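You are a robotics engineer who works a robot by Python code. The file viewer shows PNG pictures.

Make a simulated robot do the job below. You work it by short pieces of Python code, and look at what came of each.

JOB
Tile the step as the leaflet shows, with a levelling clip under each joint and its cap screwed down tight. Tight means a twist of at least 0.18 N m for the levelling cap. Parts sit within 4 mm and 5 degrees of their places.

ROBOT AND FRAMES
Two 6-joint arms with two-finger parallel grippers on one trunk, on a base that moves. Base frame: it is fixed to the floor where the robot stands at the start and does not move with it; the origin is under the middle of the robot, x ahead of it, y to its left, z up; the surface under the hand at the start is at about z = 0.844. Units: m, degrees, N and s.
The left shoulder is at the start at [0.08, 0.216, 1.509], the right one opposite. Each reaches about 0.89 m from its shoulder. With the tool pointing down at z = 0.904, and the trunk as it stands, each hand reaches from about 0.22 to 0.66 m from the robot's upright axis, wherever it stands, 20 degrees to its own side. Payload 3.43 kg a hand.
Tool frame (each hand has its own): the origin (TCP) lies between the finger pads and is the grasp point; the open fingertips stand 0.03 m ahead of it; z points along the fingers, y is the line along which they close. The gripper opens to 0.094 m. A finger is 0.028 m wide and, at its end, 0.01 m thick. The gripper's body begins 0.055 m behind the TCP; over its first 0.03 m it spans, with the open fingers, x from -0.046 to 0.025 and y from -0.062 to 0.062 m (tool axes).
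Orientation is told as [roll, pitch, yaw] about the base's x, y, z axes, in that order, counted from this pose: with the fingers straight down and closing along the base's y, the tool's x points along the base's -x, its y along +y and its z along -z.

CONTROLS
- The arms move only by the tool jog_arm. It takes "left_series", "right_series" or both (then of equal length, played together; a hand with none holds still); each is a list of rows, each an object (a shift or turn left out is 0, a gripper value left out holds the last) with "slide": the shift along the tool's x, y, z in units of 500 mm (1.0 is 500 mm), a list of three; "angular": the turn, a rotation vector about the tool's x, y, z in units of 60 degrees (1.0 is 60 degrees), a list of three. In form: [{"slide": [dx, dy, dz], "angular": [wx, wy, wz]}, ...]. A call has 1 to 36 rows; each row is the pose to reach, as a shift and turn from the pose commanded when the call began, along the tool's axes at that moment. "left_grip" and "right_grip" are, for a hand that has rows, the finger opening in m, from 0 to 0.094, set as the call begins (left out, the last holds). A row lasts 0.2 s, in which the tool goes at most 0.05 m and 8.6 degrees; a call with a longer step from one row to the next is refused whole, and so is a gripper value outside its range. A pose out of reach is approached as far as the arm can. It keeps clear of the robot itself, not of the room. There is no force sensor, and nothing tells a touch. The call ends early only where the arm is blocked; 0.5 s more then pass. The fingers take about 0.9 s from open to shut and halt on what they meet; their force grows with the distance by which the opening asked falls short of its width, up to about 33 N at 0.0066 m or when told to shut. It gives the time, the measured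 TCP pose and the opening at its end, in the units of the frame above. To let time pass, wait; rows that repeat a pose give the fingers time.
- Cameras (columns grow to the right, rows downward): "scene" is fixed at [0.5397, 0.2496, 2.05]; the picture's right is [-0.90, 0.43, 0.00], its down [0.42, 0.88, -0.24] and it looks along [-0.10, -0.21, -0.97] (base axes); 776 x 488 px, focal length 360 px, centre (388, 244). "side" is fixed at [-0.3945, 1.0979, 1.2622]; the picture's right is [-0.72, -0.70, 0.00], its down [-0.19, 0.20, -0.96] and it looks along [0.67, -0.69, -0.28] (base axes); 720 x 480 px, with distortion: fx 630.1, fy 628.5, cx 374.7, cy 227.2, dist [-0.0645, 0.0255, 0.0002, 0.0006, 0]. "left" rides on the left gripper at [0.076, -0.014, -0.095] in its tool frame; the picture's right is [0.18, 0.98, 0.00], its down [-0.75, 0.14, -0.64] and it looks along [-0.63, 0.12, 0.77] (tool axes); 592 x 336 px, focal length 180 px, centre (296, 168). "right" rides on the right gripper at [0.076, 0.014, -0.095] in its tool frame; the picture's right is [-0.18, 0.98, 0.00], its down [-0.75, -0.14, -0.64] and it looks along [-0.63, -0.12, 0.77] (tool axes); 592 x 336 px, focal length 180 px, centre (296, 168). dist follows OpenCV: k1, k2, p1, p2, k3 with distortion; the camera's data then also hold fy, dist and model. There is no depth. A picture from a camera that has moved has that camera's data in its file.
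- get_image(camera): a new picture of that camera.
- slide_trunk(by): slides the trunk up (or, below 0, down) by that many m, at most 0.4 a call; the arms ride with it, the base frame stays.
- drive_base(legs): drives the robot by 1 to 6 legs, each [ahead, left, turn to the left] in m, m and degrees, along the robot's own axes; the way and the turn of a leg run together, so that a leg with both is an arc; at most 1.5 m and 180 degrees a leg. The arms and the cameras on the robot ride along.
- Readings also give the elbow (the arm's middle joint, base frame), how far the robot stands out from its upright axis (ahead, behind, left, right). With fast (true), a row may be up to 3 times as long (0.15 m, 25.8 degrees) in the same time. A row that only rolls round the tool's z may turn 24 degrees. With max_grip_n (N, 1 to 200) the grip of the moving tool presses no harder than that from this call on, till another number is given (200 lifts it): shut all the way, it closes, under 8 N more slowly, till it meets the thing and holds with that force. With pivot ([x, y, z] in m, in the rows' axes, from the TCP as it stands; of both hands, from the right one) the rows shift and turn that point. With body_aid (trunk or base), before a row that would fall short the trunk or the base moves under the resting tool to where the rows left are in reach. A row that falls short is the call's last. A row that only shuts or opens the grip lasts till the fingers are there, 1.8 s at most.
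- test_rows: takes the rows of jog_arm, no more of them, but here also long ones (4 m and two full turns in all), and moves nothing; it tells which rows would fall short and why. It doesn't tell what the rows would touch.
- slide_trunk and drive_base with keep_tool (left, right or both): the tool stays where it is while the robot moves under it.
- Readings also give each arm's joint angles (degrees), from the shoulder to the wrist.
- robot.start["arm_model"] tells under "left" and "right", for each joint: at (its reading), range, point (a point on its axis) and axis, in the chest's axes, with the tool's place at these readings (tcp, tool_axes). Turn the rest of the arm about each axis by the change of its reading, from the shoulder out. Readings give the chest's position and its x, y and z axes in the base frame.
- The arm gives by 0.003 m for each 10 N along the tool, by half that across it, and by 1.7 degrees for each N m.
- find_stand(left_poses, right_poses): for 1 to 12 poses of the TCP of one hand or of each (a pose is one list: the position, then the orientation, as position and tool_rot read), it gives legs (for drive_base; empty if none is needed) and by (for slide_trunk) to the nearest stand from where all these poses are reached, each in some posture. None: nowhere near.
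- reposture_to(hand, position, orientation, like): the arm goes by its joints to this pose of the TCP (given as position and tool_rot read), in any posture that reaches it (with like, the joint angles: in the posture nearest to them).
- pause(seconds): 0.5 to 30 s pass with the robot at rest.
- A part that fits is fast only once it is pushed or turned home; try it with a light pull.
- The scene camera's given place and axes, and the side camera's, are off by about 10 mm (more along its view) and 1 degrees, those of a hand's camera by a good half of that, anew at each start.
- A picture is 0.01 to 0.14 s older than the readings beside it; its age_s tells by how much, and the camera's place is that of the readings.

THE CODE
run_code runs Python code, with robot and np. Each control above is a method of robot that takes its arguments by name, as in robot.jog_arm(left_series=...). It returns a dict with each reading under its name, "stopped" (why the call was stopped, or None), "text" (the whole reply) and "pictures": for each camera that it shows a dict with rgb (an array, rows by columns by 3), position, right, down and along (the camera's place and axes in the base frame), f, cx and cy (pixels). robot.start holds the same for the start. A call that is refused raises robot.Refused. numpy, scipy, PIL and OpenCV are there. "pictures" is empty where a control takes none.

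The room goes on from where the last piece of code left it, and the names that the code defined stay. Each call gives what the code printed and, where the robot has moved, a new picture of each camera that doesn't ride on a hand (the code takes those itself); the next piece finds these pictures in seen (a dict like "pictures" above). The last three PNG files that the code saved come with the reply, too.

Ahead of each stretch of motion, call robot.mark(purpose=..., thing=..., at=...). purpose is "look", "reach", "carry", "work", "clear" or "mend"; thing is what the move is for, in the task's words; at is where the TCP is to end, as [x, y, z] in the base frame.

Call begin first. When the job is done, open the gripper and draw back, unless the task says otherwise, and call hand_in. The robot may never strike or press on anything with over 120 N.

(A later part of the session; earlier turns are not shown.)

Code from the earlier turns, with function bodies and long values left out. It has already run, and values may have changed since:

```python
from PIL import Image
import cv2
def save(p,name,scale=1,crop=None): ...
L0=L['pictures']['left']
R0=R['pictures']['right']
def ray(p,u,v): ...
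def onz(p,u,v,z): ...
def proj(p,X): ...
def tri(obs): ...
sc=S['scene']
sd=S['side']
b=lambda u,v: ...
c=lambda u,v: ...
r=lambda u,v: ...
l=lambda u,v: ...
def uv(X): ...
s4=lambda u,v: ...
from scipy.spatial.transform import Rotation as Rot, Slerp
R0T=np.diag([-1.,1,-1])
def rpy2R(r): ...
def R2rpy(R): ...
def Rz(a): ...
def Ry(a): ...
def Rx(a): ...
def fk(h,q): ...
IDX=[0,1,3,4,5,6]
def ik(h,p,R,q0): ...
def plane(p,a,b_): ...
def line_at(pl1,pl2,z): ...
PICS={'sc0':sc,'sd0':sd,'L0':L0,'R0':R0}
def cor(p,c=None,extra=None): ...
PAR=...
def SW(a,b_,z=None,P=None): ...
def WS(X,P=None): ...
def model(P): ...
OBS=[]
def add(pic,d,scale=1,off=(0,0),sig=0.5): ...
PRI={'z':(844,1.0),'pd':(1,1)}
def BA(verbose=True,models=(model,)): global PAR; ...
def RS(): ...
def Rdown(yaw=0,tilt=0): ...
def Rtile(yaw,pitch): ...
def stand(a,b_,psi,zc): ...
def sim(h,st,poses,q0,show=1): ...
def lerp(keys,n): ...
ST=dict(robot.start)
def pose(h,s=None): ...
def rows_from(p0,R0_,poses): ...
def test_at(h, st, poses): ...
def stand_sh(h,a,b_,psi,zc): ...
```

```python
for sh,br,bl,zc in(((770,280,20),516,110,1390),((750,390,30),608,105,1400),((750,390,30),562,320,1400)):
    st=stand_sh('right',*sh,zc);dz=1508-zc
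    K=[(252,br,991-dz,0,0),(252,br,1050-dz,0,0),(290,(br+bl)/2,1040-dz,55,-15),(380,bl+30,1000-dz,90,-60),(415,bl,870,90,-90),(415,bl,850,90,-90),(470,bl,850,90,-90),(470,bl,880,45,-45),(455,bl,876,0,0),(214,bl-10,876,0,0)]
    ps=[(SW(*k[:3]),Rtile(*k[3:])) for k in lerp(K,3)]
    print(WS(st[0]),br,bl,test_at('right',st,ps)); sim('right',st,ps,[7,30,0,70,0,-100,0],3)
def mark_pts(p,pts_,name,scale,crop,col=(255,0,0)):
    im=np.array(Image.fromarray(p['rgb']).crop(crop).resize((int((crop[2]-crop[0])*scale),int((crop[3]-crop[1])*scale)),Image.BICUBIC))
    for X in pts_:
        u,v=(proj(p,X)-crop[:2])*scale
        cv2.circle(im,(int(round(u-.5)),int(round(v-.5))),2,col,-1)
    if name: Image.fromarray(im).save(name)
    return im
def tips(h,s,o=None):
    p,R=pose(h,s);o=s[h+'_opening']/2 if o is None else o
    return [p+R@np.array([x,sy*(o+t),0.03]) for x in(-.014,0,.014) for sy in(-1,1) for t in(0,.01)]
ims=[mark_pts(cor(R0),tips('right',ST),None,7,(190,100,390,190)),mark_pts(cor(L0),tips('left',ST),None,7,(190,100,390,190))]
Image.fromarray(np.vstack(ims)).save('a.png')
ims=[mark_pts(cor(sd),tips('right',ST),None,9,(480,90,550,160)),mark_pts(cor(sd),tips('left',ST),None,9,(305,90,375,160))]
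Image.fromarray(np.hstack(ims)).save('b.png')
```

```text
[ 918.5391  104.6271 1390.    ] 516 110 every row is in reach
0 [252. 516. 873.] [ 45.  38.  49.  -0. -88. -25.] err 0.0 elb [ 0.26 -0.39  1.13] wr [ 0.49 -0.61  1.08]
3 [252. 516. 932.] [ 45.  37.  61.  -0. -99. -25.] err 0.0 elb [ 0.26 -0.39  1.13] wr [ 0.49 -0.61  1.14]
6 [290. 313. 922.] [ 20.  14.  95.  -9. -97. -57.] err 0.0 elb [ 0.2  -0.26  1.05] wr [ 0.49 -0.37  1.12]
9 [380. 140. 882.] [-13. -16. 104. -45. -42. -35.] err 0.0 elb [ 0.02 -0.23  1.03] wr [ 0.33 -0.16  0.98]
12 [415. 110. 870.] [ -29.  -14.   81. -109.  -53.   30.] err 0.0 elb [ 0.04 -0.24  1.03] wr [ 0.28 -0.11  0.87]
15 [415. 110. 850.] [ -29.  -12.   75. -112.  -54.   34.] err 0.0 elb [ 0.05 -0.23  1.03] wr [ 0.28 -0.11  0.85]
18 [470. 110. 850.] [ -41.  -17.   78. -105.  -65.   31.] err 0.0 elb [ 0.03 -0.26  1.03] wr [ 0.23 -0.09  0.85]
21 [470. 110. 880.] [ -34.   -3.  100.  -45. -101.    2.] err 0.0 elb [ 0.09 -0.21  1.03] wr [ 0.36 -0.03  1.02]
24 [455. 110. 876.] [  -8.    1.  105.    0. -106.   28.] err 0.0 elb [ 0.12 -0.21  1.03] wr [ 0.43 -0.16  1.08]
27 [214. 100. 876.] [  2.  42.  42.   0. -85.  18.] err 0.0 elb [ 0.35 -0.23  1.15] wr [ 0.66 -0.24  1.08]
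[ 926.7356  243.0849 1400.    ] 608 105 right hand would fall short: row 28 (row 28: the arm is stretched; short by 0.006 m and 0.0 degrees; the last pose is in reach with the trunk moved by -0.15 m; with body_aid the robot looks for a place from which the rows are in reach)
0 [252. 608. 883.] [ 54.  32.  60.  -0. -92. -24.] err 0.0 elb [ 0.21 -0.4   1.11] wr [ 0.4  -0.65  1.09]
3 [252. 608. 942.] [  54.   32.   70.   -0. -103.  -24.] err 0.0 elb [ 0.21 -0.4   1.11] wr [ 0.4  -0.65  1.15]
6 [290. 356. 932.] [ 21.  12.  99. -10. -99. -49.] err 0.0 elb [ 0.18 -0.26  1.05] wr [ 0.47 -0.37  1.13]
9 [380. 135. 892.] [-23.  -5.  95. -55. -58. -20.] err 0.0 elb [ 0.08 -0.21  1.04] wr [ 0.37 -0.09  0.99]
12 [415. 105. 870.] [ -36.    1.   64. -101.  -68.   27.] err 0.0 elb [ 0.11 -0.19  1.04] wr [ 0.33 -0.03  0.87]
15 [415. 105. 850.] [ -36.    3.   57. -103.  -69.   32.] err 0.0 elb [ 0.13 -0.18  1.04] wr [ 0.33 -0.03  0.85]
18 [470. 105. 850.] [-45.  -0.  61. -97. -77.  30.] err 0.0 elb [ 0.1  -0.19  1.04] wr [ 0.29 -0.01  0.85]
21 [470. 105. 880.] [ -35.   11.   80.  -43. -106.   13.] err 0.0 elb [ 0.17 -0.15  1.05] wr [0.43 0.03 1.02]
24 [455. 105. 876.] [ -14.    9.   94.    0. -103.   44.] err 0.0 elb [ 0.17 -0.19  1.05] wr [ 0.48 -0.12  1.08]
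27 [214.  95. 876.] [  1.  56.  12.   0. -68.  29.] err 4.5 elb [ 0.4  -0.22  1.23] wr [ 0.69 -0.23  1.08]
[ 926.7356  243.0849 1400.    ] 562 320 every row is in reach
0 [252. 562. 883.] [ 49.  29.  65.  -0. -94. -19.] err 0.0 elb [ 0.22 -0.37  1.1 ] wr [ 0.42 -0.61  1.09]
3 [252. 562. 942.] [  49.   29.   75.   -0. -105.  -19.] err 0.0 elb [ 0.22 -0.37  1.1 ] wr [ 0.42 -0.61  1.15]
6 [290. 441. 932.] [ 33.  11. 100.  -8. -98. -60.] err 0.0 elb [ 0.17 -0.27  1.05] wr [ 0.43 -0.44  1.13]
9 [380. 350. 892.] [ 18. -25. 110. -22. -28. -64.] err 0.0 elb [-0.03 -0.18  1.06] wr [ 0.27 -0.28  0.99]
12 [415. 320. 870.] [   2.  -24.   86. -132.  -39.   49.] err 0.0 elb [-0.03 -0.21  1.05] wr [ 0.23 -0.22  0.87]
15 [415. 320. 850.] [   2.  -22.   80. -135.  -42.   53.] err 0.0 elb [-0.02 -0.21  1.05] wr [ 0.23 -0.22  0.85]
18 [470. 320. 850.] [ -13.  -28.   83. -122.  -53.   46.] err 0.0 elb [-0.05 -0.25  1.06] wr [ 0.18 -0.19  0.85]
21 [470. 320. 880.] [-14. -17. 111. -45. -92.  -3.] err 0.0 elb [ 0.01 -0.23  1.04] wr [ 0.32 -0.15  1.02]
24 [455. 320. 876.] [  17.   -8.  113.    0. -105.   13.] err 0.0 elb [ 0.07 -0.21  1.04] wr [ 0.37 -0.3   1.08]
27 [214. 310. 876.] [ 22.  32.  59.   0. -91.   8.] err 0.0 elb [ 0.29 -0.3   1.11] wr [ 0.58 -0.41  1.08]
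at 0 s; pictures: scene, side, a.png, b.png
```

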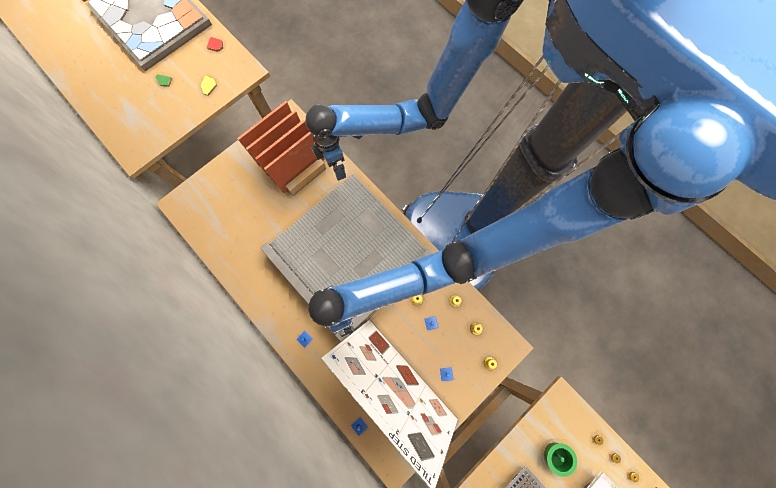

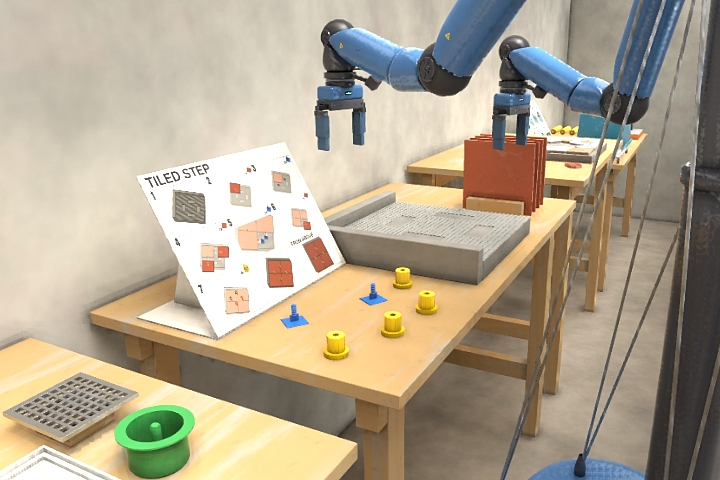

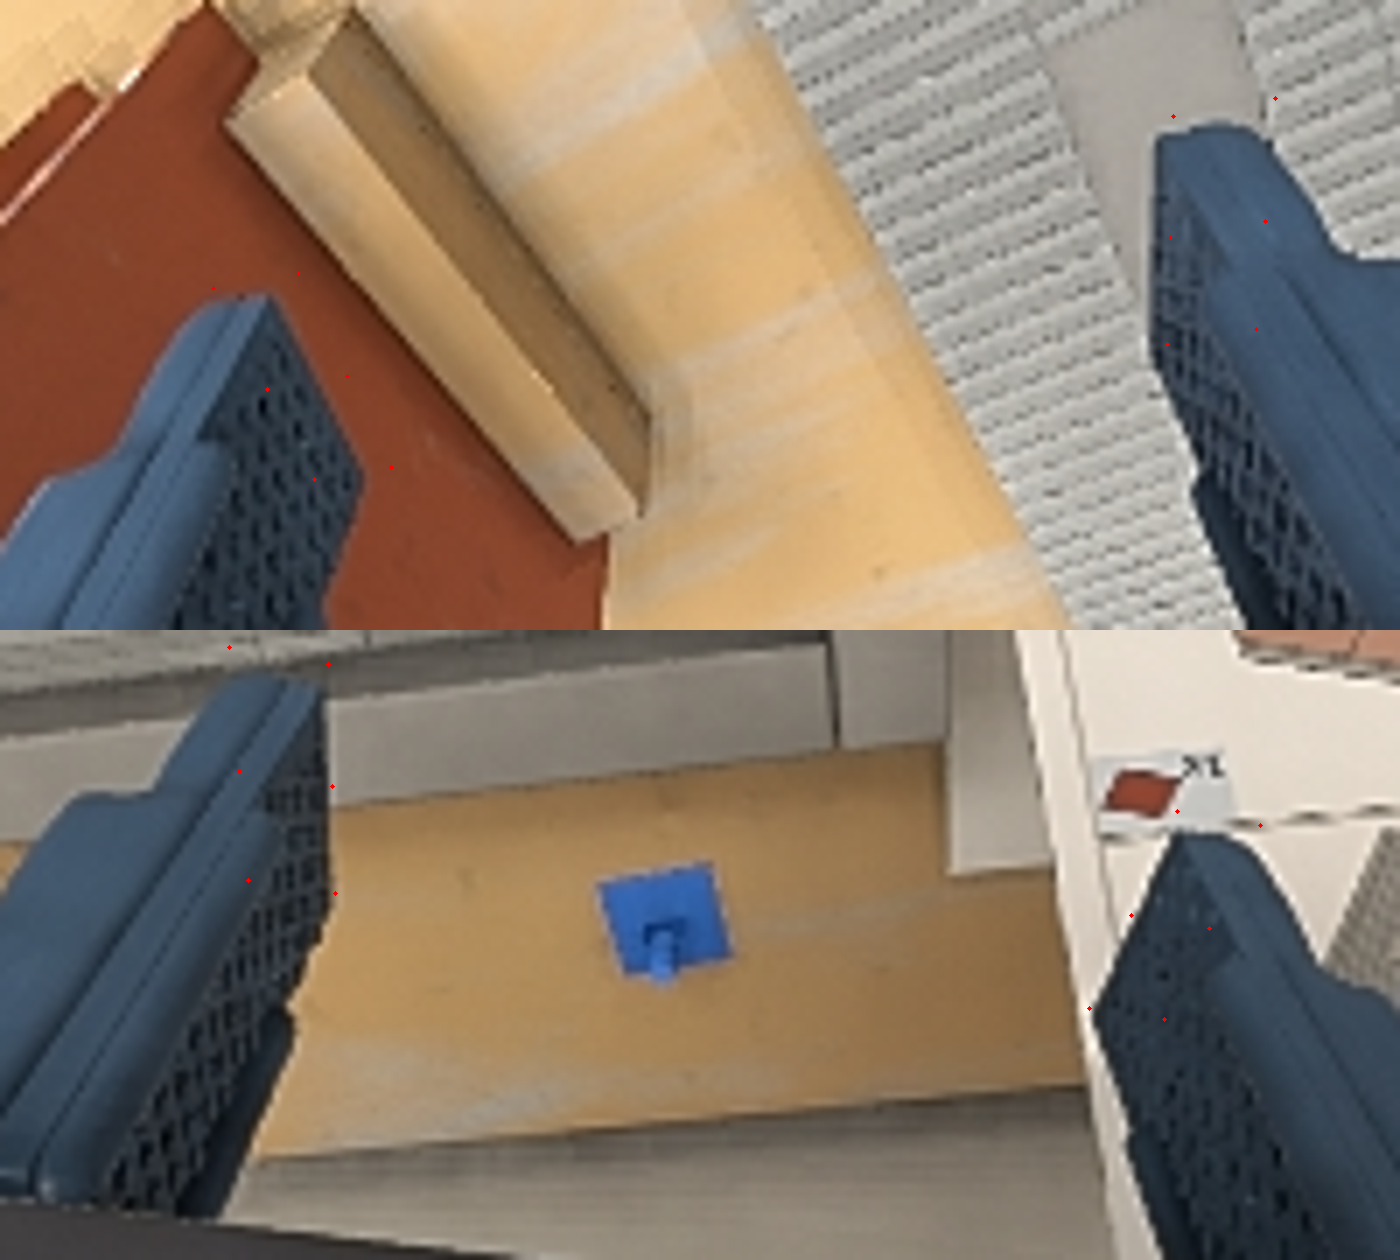

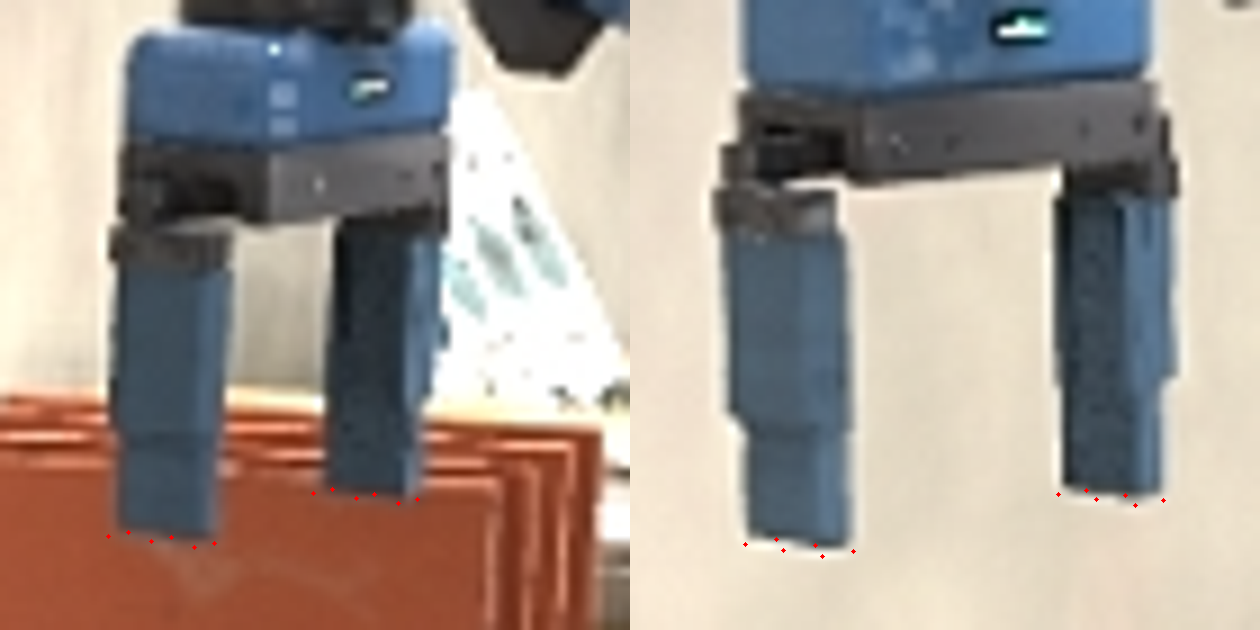

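```python
PAR.update(fw=12.5,ft=29.5,fi=0.0);PRI.update(fw=(13,1.5),ft=(29.7,.6),fi=(0,.4))
MOUNT={}
for h,p in(('left',L0),('right',R0)):
    pp,R=pose(h,ST);A=np.array([p['right'],p['down'],p['along']]).T
    MOUNT[h]=(R.T@(p['position']-pp),R.T@A);print(MOUNT[h])
L0['tool']=pose('left');R0['tool']=pose('right');L0['open']=R0['open']=0.094
FING={'L0':(*pose('left'),0.094),'R0':(*pose('right'),0.094)}
def fmodel(P):
    M={}
    for k,(p,R,o) in FING.items():
        for sy,ny in((-1,'m'),(1,'p')):
            for sx,nx in((-1,'m'),(1,'p')): M[k+ny+nx]=p+R@np.array([sx*P['fw'],sy*(o*500+P['fi']),P['ft']])/1000
            M[k+ny+'c']=p+R@np.array([0,sy*(o*500+4.5),P['ft']])/1000
    return M
add('R0',{'R0mp':(268,296),'R0mm':(364,481),'R0pp':(1156,136),'R0pm':(1148,352)},7,(190,100),0.35)
add('L0',{'L0mp':(325,52),'L0pp':(1180,201),'L0pm':(1094,388)},7,(190,100),0.35)
add('sd0',{'R0pc':(166,535),'R0mc':(372,493)},9,(480,90),0.4);add('sd0',{'L0pc':(168,545),'L0mc':(482,493)},9,(305,90),0.4)
MODELS=[model,fmodel]
BA(models=MODELS)
def upd(r):
    for k,v in r.items():
        if k not in('pictures','text','arm_model'): ST[k]=v
    if r['stopped']: print('STOPPED',r['stopped'])
    return r
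def show(h=None):
    for h_ in([h] if h else['left','right']):
        p,R=pose(h_);print(h_,WS(p).round(1),'rpy(step)',R2rpy(RS().T@R).round(2),'open',ST[h_+'_opening'],'q',ST[h_+'_joint angles'])
    c=np.array(ST['chest position']);ax=np.array(ST['chest axes']);print('chest',WS(c).round(1),'psi %.1f'%(np.degrees(np.arctan2(ax[0][1],ax[0][0]))-PAR['yaw']),'t',ST['time_s'])
def cur_stand(): return np.array(ST['chest position']),np.array(ST['chest axes']).T
def leg_to(st):
    c0,R0_=cur_stand();d=(R0_.T@(st[0]-c0))[:2];Rr=R0_.T@st[1];th=np.arctan2(Rr[1,0],Rr[0,0])
    V=np.eye(2) if abs(th)<1e-6 else np.array([[np.sin(th),-(1-np.cos(th))],[1-np.cos(th),np.sin(th)]])/th
    return [*np.linalg.solve(V,d).round(4).tolist(),round(float(np.degrees(th)),2)]
def snap(cam,name):
    r=robot.get_image(camera=cam);p=r['pictures'][cam];p['cam']=cam
    if cam in('left','right'): p['tool']=pose(cam);p['open']=ST[cam+'_opening']
    PICS[name]=p;return p
T1=stand_sh('right',770,280,20,1508);lg=leg_to(T1);print('\n',lg)
robot.mark(purpose='reach',thing='tile',at=SW(252,516,991).tolist())
r=upd(robot.drive_base(legs=[lg],keep_tool='right'));print(r['text']);show()
```

```text
(array([ 0.0762, -0.014 , -0.0961]), array([[ 0.1836, -0.7521, -0.6329],
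       [ 0.983 ,  0.1393,  0.1197],
       [-0.0018, -0.6441,  0.765 ]]))
(array([ 0.0744,  0.0129, -0.0974]), array([[-0.1863, -0.7537, -0.6304],
       [ 0.9825, -0.1428, -0.1196],
       [ 0.0001, -0.6417,  0.767 ]]))
{'ox': '660.1±1.0', 'oy': '184.3±0.7', 'yaw': '16.8±0.1', 'z': '844.1±0.7', 'La': '379.5±1.0', 'Lb': '377.3±1.0', 'kh': '28.9±0.6', 'kw': '28.7±0.6', 'zt': '802.3±1.6', 'b1': '78.5±0.6', 'b2': '121.2±0.6', 'b3': '152.2±0.6', 'b4': '250.0±0.7', 'b5': '281.1±0.8', 'b6': '323.6±0.8', 'a1': '77.5±0.6', 'a2': '120.5±0.6', 'a3': '150.2±0.5', 'a4': '251.8±0.8', 'a5': '282.0±0.8', 'a6': '328.2±0.9', 'pd': '1.0±1.0', 'fw': '13.3±0.2', 'ft': '29.7±0.5', 'fi': '0.1±0.3'}
scene [ 3.38 -0.82 10.68 -0.5   0.33  0.16] [6.14 5.23 3.91 0.24 0.29 0.16]
side [ 7.05 -4.87  0.55 -0.04 -0.44  0.66] [3.82 3.24 3.66 0.12 0.15 0.11]
left [-0.8   4.64  1.21 -0.43 -0.11  0.16] [0.57 0.72 1.06 0.23 0.18 0.14]
right [ 2.89 -6.09  6.48  0.3   0.26  0.46] [0.43 0.63 0.95 0.19 0.13 0.14]
L0 rms 0.48 {'fri': [-1.9, -0.5]}
R0 rms 0.51 {'ict': [1.5, -0.5], 'frm': [1.3, 0.2], 'p1nl': [-0.0, -1.2], 'e1': [-0.8, 0.9]}
sc0 rms 0.66 {'p3fl': [1.4, 0.8], 'p4nr': [-0.7, 1.2], 'p4fl': [0.3, 1.4], 'p4fr': [-0.6, 1.8], 'p1nr': [0.1, -1.3], 'p2nr': [-0.9, -1.6], 'p2nl': [1.3, 0.2], 'p2fr': [-0.3, -1.6]}
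sd0 rms 0.37 {'fro': [-1.9, -0.2]}
cap1 [243.5 -96.4 834.9]; cap2 [ 336.2 -189.7  834. ]; cap3 [ 322.1 -301.7  834.1]; cap4 [ 275.6 -409.8  834.2]; clipA [ 224.7 -187.8  802.4]; clipB [ 147.1 -338.9  801.2]; clipC [-124.    62.1  793. ]; leaftr [ -71.5  -38.8 1067.6]; t1tf [ 151.1  509.1 1008.9]; t1tn [ 351.1  505.7 1013.7]; t4tn [ 350.3  645.  1009.7]; tnl [ 420.3 -476.1  797.2]; tnr [419.1 796.8 796.7]; 
 [-0.2405, -0.1144, 36.78]
time_s: 5.9
left_position: [0.2162, 0.3231, 1.0821]
left_tool_rot: [-0.1, 0.0, 37.1]
left_opening: 0.0941
left_joint angles: [-6.2, 34.1, 0.0, 73.2, 0.0, -107.3, 6.1]
left_elbow: [-0.0513, 0.1629, 1.2293]
right_position: [0.4647, -0.2589, 1.0509]
right_tool_rot: [0.1, -0.1, 0.7]
right_opening: 0.094
right_joint angles: [31.9, 18.2, 0.0, 93.0, 0.2, -111.0, 4.9]
right_elbow: [0.1581, -0.2874, 1.1749]
trunk travel left (down, up): [-0.84, 0.0]
robot x, y, heading: [-0.1871, -0.1751, 37.3]
stands out: [0.671, 0.359, 0.354, 0.515]
chest position: [-0.1846, -0.18, 1.5088]
chest axes: [[0.7951, 0.6064, -0.0003], [-0.6064, 0.7951, -0.0003], [0.0001, 0.0004, 1.0]]
left [ 384.9 -261.1 1082.1] rpy(step) [-0.1   0.   20.32] open 0.0941 q [-6.2, 34.1, 0.0, 73.2, 0.0, -107.3, 6.1]
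right [ 315.1  367.9 1050.9] rpy(step) [  0.1   -0.1  -16.08] open 0.094 q [31.9, 18.2, 0.0, 93.0, 0.2, -111.0, 4.9]
chest [ 913.9  104.9 1508.8] psi 20.5 t 5.9
at 6 s; pictures: scene, side
```

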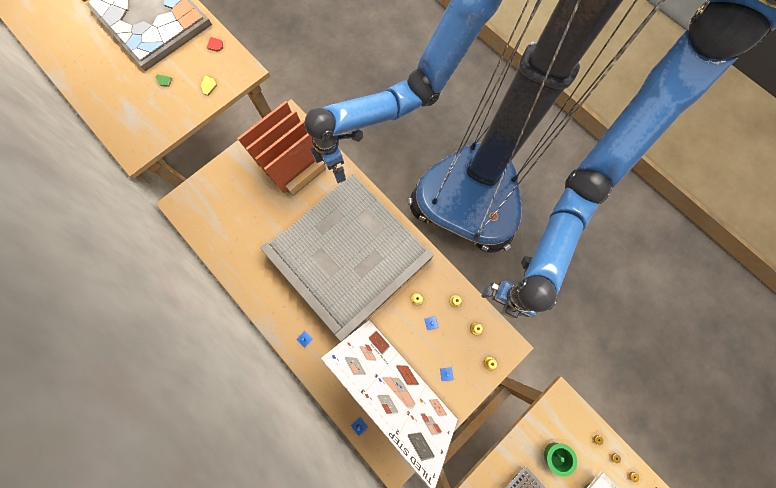

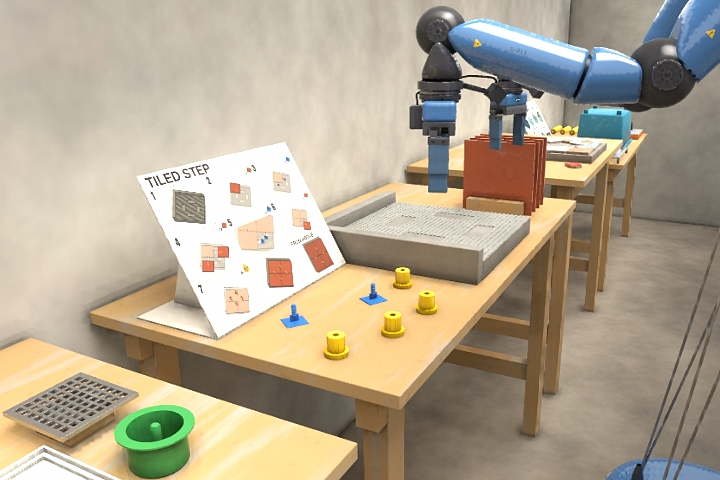

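```python
def keep(name,cam):
    p=dict(seen[cam]);p['cam']=cam;PICS[name]=p;return p
sc1=keep('sc1','scene');sd1=keep('sd1','side')
L1=snap('left','L1');R1=snap('right','R1')
def mount(p):
    pp,R=p['tool'];A=np.array([p['right'],p['down'],p['along']]).T
    return (R.T@(p['position']-pp)*1000).round(2),Rot.from_matrix(R.T@A).as_euler('xyz',degrees=True).round(2)
for p in(L0,L1,R0,R1): print(mount(p))
r=robot.get_image(camera='right');print({k:v for k,v in r.items() if k!='pictures'},r['pictures']['right']['position'],R1['position'])
save(L1,'a.png',2.5);save(sc1,'b.png',6,(230,90,460,350))
```

```text
(array([ 76.24, -14.03, -96.07]), array([-40.1 ,   0.1 ,  79.42]))
(array([ 75.32, -14.54, -94.77]), array([-40.05,   0.12,  79.21]))
(array([ 74.39,  12.9 , -97.39]), array([-39.91,  -0.01, 100.74]))
(array([ 73.68,  12.87, -95.81]), array([-40.  ,   0.07, 100.62]))
{'stopped': None, 'text': 'taken', 'taken': ''} [ 0.3907 -0.2471  1.1466] [ 0.3907 -0.2471  1.1466]
at 6 s; pictures: a.png, b.png
```

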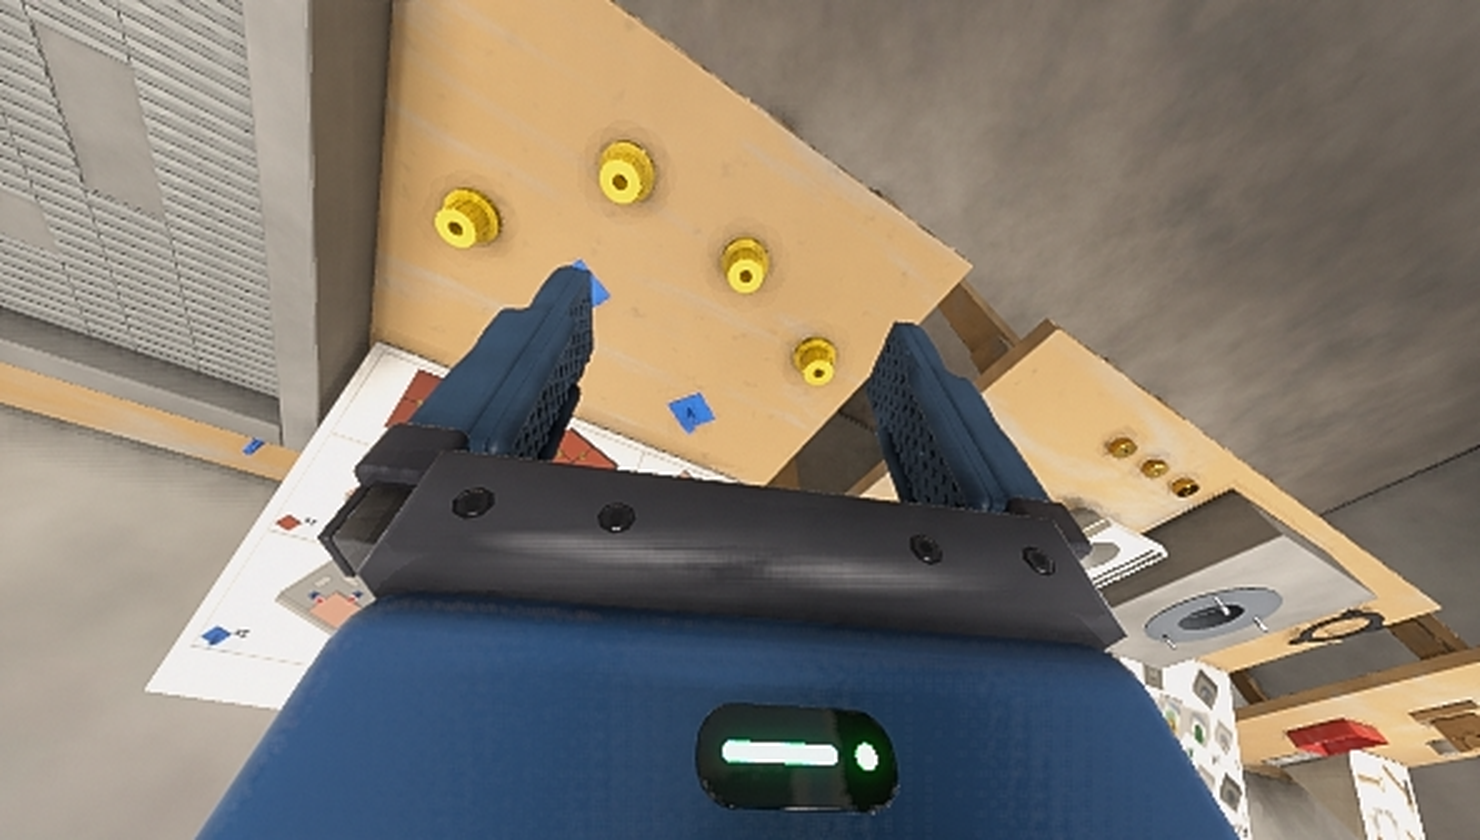

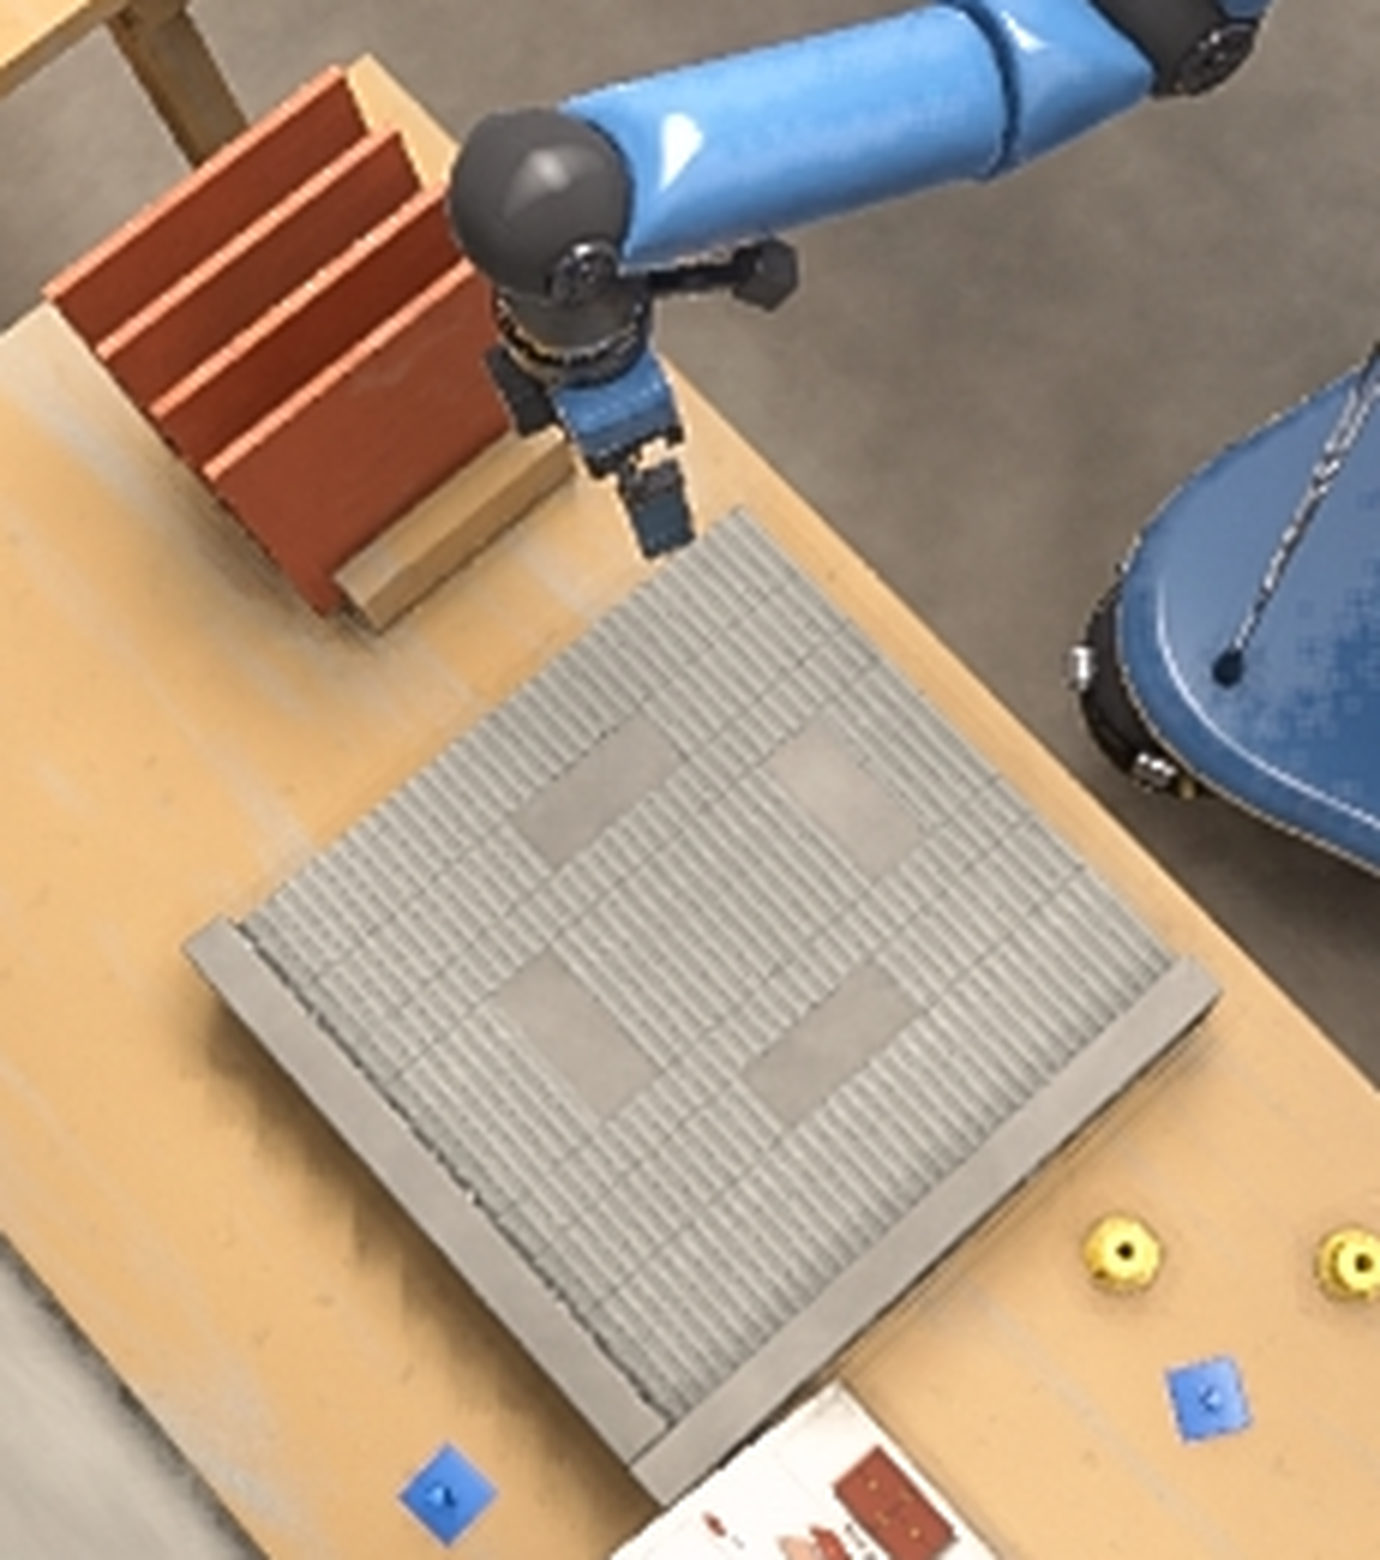

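```python
add('L1',dict(cap1=(456,228),cap2=(620,181),cap3=(745,276),cap4=(818,373),clipB=(691,412),tnl=(971,266),leaftr=(146,690),ic=(277,398)),2.5,sig=0.6)
add('sc1',dict(nr=(738,508),fro=(184,949),fri=(224,913),nli=(1190,953),nlo=(1224,991),oct=(664,1506),oct2=(630,1466),ict=(672,1431),p2nr=(876,962),p2nl=(912,1003),p2fl=(780,1118),p2fr=(741,1075)),6,(230,90),0.6)
def dense(W,n=24):
    # W: list of (p,R[,blend]); corners rounded by quadratic Bezier
    P=[np.array(w[0]) for w in W];Q=[Rot.from_matrix(w[1]) for w in W];B=[w[2] if len(w)>2 else 0.5 for w in W]
    def mix(x,y,t): return (x[0]+(y[0]-x[0])*t, x[1]*Rot.from_rotvec((x[1].inv()*y[1]).as_rotvec()*t))
    X=list(zip(P,Q));out=[X[0]];cur=X[0]
    for i in range(1,len(X)):
        if i==len(X)-1: e=X[i]
        else:
            bl=B[i] if isinstance(B[i],tuple) else (B[i],B[i]);e=mix(X[i],X[i-1],bl[0]);g=mix(X[i],X[i+1],bl[1])
        out+=[mix(cur,e,t) for t in np.arange(1,n+1)/n]
        if i<len(X)-1:
            out+=[mix(mix(e,X[i],t),mix(X[i],g,t),t) for t in np.arange(1,n+1)/n];cur=g
    return out,mix
def plan(W,v=0.2,w=36,ramp=0.5,N=None,endslow=0):
    D,mix=dense(W)
    ds=np.array([max(np.linalg.norm(y[0]-x[0])/v,np.degrees((x[1].inv()*y[1]).magnitude())/w,1e-9) for x,y in zip(D[:-1],D[1:])])
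    s=np.r_[0,np.cumsum(ds)];T=s[-1]
    n=N or max(2,int(np.ceil((T+ramp+endslow/2)/0.2)))
    t=np.linspace(0,n*0.2,400);ra=min(ramp,n*0.1);rb=min(ramp+endslow,n*0.2-ra)
    vel=np.minimum(1,np.minimum(t/ra,(t[-1]-t)/rb));vel=0.5-0.5*np.cos(np.pi*vel)
    S_=np.r_[0,np.cumsum((vel[1:]+vel[:-1])/2)];S_*=T/S_[-1]
    out=[]
    for sk in np.interp(np.arange(1,n+1)*0.2,t,S_):
        i=min(np.searchsorted(s,sk,side='right')-1,len(ds)-1);x=mix(D[i],D[i+1],min(1,(sk-s[i])/ds[i]));out.append((x[0],x[1].as_matrix()))
    return out
def go(h,W,grip=None,v=0.2,w=36,ramp=0.5,endslow=0,start=None,pre=0,post=0,dry=False,**kw):
    s0=start or pose(h);ps=[s0]*pre+plan([s0]+list(W),v,w,ramp,endslow=endslow);ps+=[ps[-1]]*post
    rows=rows_from(*s0,ps)
    if dry:
        print(len(rows),'rows',robot.test_rows(**{h+'_series':rows[:36]})['text']);return ps
    a={h+'_series':rows}
    if grip is not None: a[h+'_grip']=grip
    r=upd(robot.jog_arm(**a,**kw));show(h);return r
def grip(h,o,**kw):
    r=upd(robot.jog_arm(**{h+'_series':[{}],h+'_grip':o},**kw));show(h);return r
BA(models=MODELS);print()
robot.mark(purpose='reach',thing='tile',at=SW(251,511,991).tolist())
r=go('right',[(SW(270,470,1072),Rdown(-3)),(SW(251,511,1062),Rdown(0))],grip=0.034)
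R2=snap('right','R2');print(mount(R2));save(R2,'a.png',2.5)
```

```text
{'ox': '660.9±0.9', 'oy': '184.6±0.7', 'yaw': '16.7±0.1', 'z': '844.3±0.7', 'La': '379.8±0.9', 'Lb': '378.3±0.9', 'kh': '28.6±0.6', 'kw': '28.9±0.5', 'zt': '802.1±1.7', 'b1': '79.2±0.6', 'b2': '121.5±0.6', 'b3': '152.6±0.5', 'b4': '250.6±0.7', 'b5': '281.6±0.8', 'b6': '324.2±0.8', 'a1': '77.8±0.6', 'a2': '120.8±0.6', 'a3': '150.5±0.5', 'a4': '252.2±0.7', 'a5': '282.4±0.8', 'a6': '328.7±0.9', 'pd': '1.0±1.0', 'fw': '13.5±0.2', 'ft': '29.7±0.5', 'fi': '0.5±0.3'}
scene [ 9.6   0.78  9.63 -0.42  0.05  0.27] [5.88 4.77 2.68 0.22 0.27 0.12]
side [ 4.03 -2.23  1.02  0.05 -0.32  0.62] [2.87 3.04 3.25 0.12 0.11 0.11]
left [-0.91  4.16 -0.36 -0.82 -0.12  0.17] [0.55 0.72 1.06 0.22 0.17 0.13]
right [ 3.2  -6.31  5.46  0.18  0.15  0.47] [0.43 0.62 0.96 0.18 0.13 0.14]
L0 rms 0.50 {'fri': [-1.7, -0.6]}
L1 rms 2.44 {'ic': [9.5, 2.1]}
R0 rms 0.52 {'ict': [1.5, -0.5], 'p1nl': [-0.1, -1.3], 'e1': [-1.1, 1.1]}
sc0 rms 0.68 {'p3nr': [-1.0, 0.7], 'p3nl': [0.2, 1.2], 'p3fl': [1.4, 0.8], 'p4nr': [-0.8, 1.3], 'p4fl': [0.2, 1.4], 'p4fr': [-0.7, 1.9], 'p1nr': [0.1, -1.2], 'p2nr': [-1.0, -1.5], 'p2fr': [-0.4, -1.5]}
sc1 rms 0.79 {'p2nr': [-0.7, -1.1], 'p2nl': [1.6, 1.0], 'p2fl': [1.2, 2.1]}
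sd0 rms 0.42 {'fro': [-2.0, -0.2]}
cap1 [244.6 -97.7 834.6]; cap2 [ 337.  -190.5  833.6]; cap3 [ 323.  -301.6  833.1]; cap4 [ 276.8 -409.8  832.9]; clipA [ 225.3 -187.6  801.6]; clipB [ 148.  -338.9  800.3]; clipC [-123.3   61.9  795.9]; leaftr [ -70.3  -42.2 1065.3]; t1tf [ 151.6  510.  1009.3]; t1tn [ 351.5  507.  1014. ]; t4tn [ 350.9  646.1 1010.7]; tnl [ 420.  -474.8  795.2]; tnr [419.4 799.3 797.3]; 
right [ 249.4  512.6 1060.5] rpy(step) [ 0.2  -0.1  -0.29] open 0.0342 q [44.9, 36.4, 0.0, 65.2, 0.3, -101.6, -23.9]
chest [ 914.6  106.6 1508.8] psi 20.6 t 7.7
(array([ 74.38,  15.51, -97.48]), array([-39.96,   0.03, 100.72]))
at 8 s; pictures: scene, side, a.png
```

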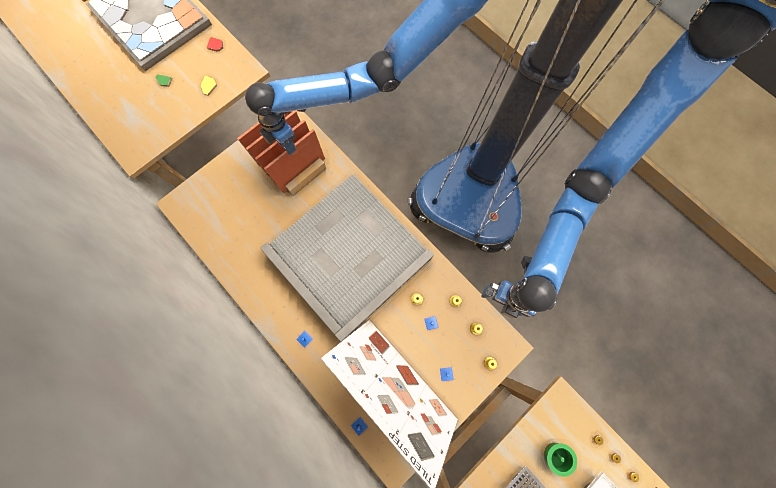

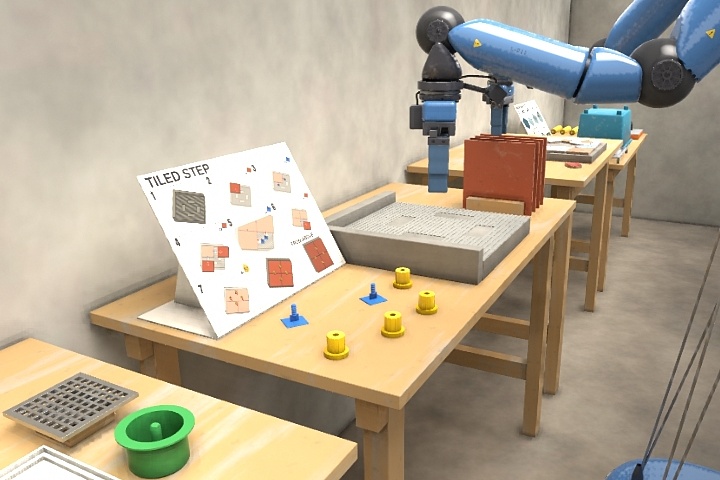

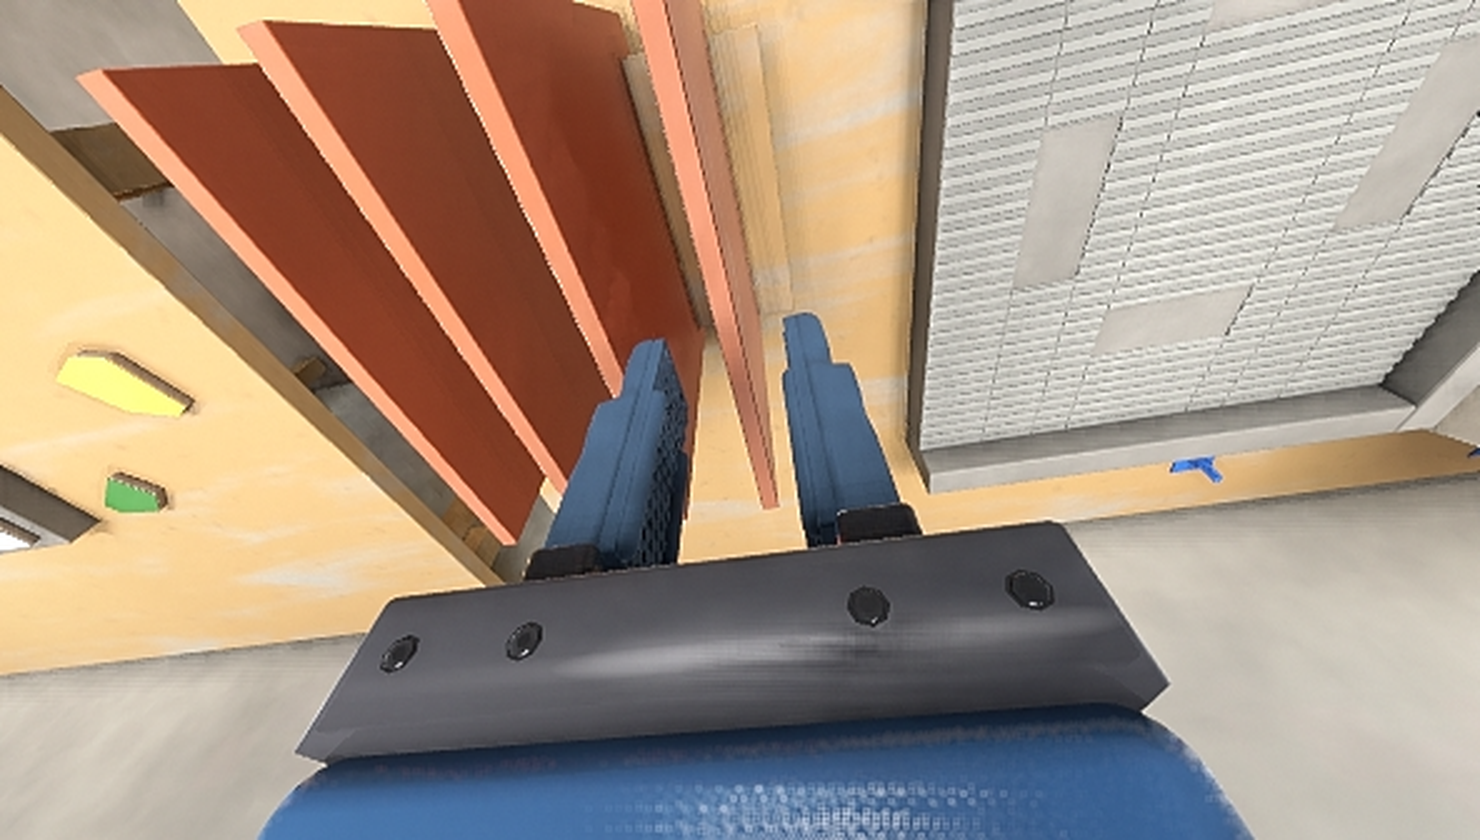

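```python
OBS[:]=[o for o in OBS if not(o[0]=='L1' and o[1]=='ic')]
save(R2,'a.png',5,(20,0,330,230));save(R2,'b.png',6,(350,0,592,210))
q=cor(R2)
for u,v in((660,0),(762,508),(778,506),(636,0),(238,30),(268,20),(78,76),(103,68)): print((u,v),WS(onz(q,u/2.5,v/2.5,1.011)).round(1))
```

```text
(660, 0) [ 335.4  508.2 1011. ]
(762, 508) [ 154.5  515.1 1011. ]
(778, 506) [ 154.4  507.4 1011. ]
(636, 0) [ 336.4  513.5 1011. ]
(238, 30) [ 349.5  605.2 1011. ]
(268, 20) [ 349.6  597.  1011. ]
(78, 76) [ 349.9  650.3 1011. ]
(103, 68) [ 349.9  642.8 1011. ]
at 8 s; pictures: a.png, b.png
```

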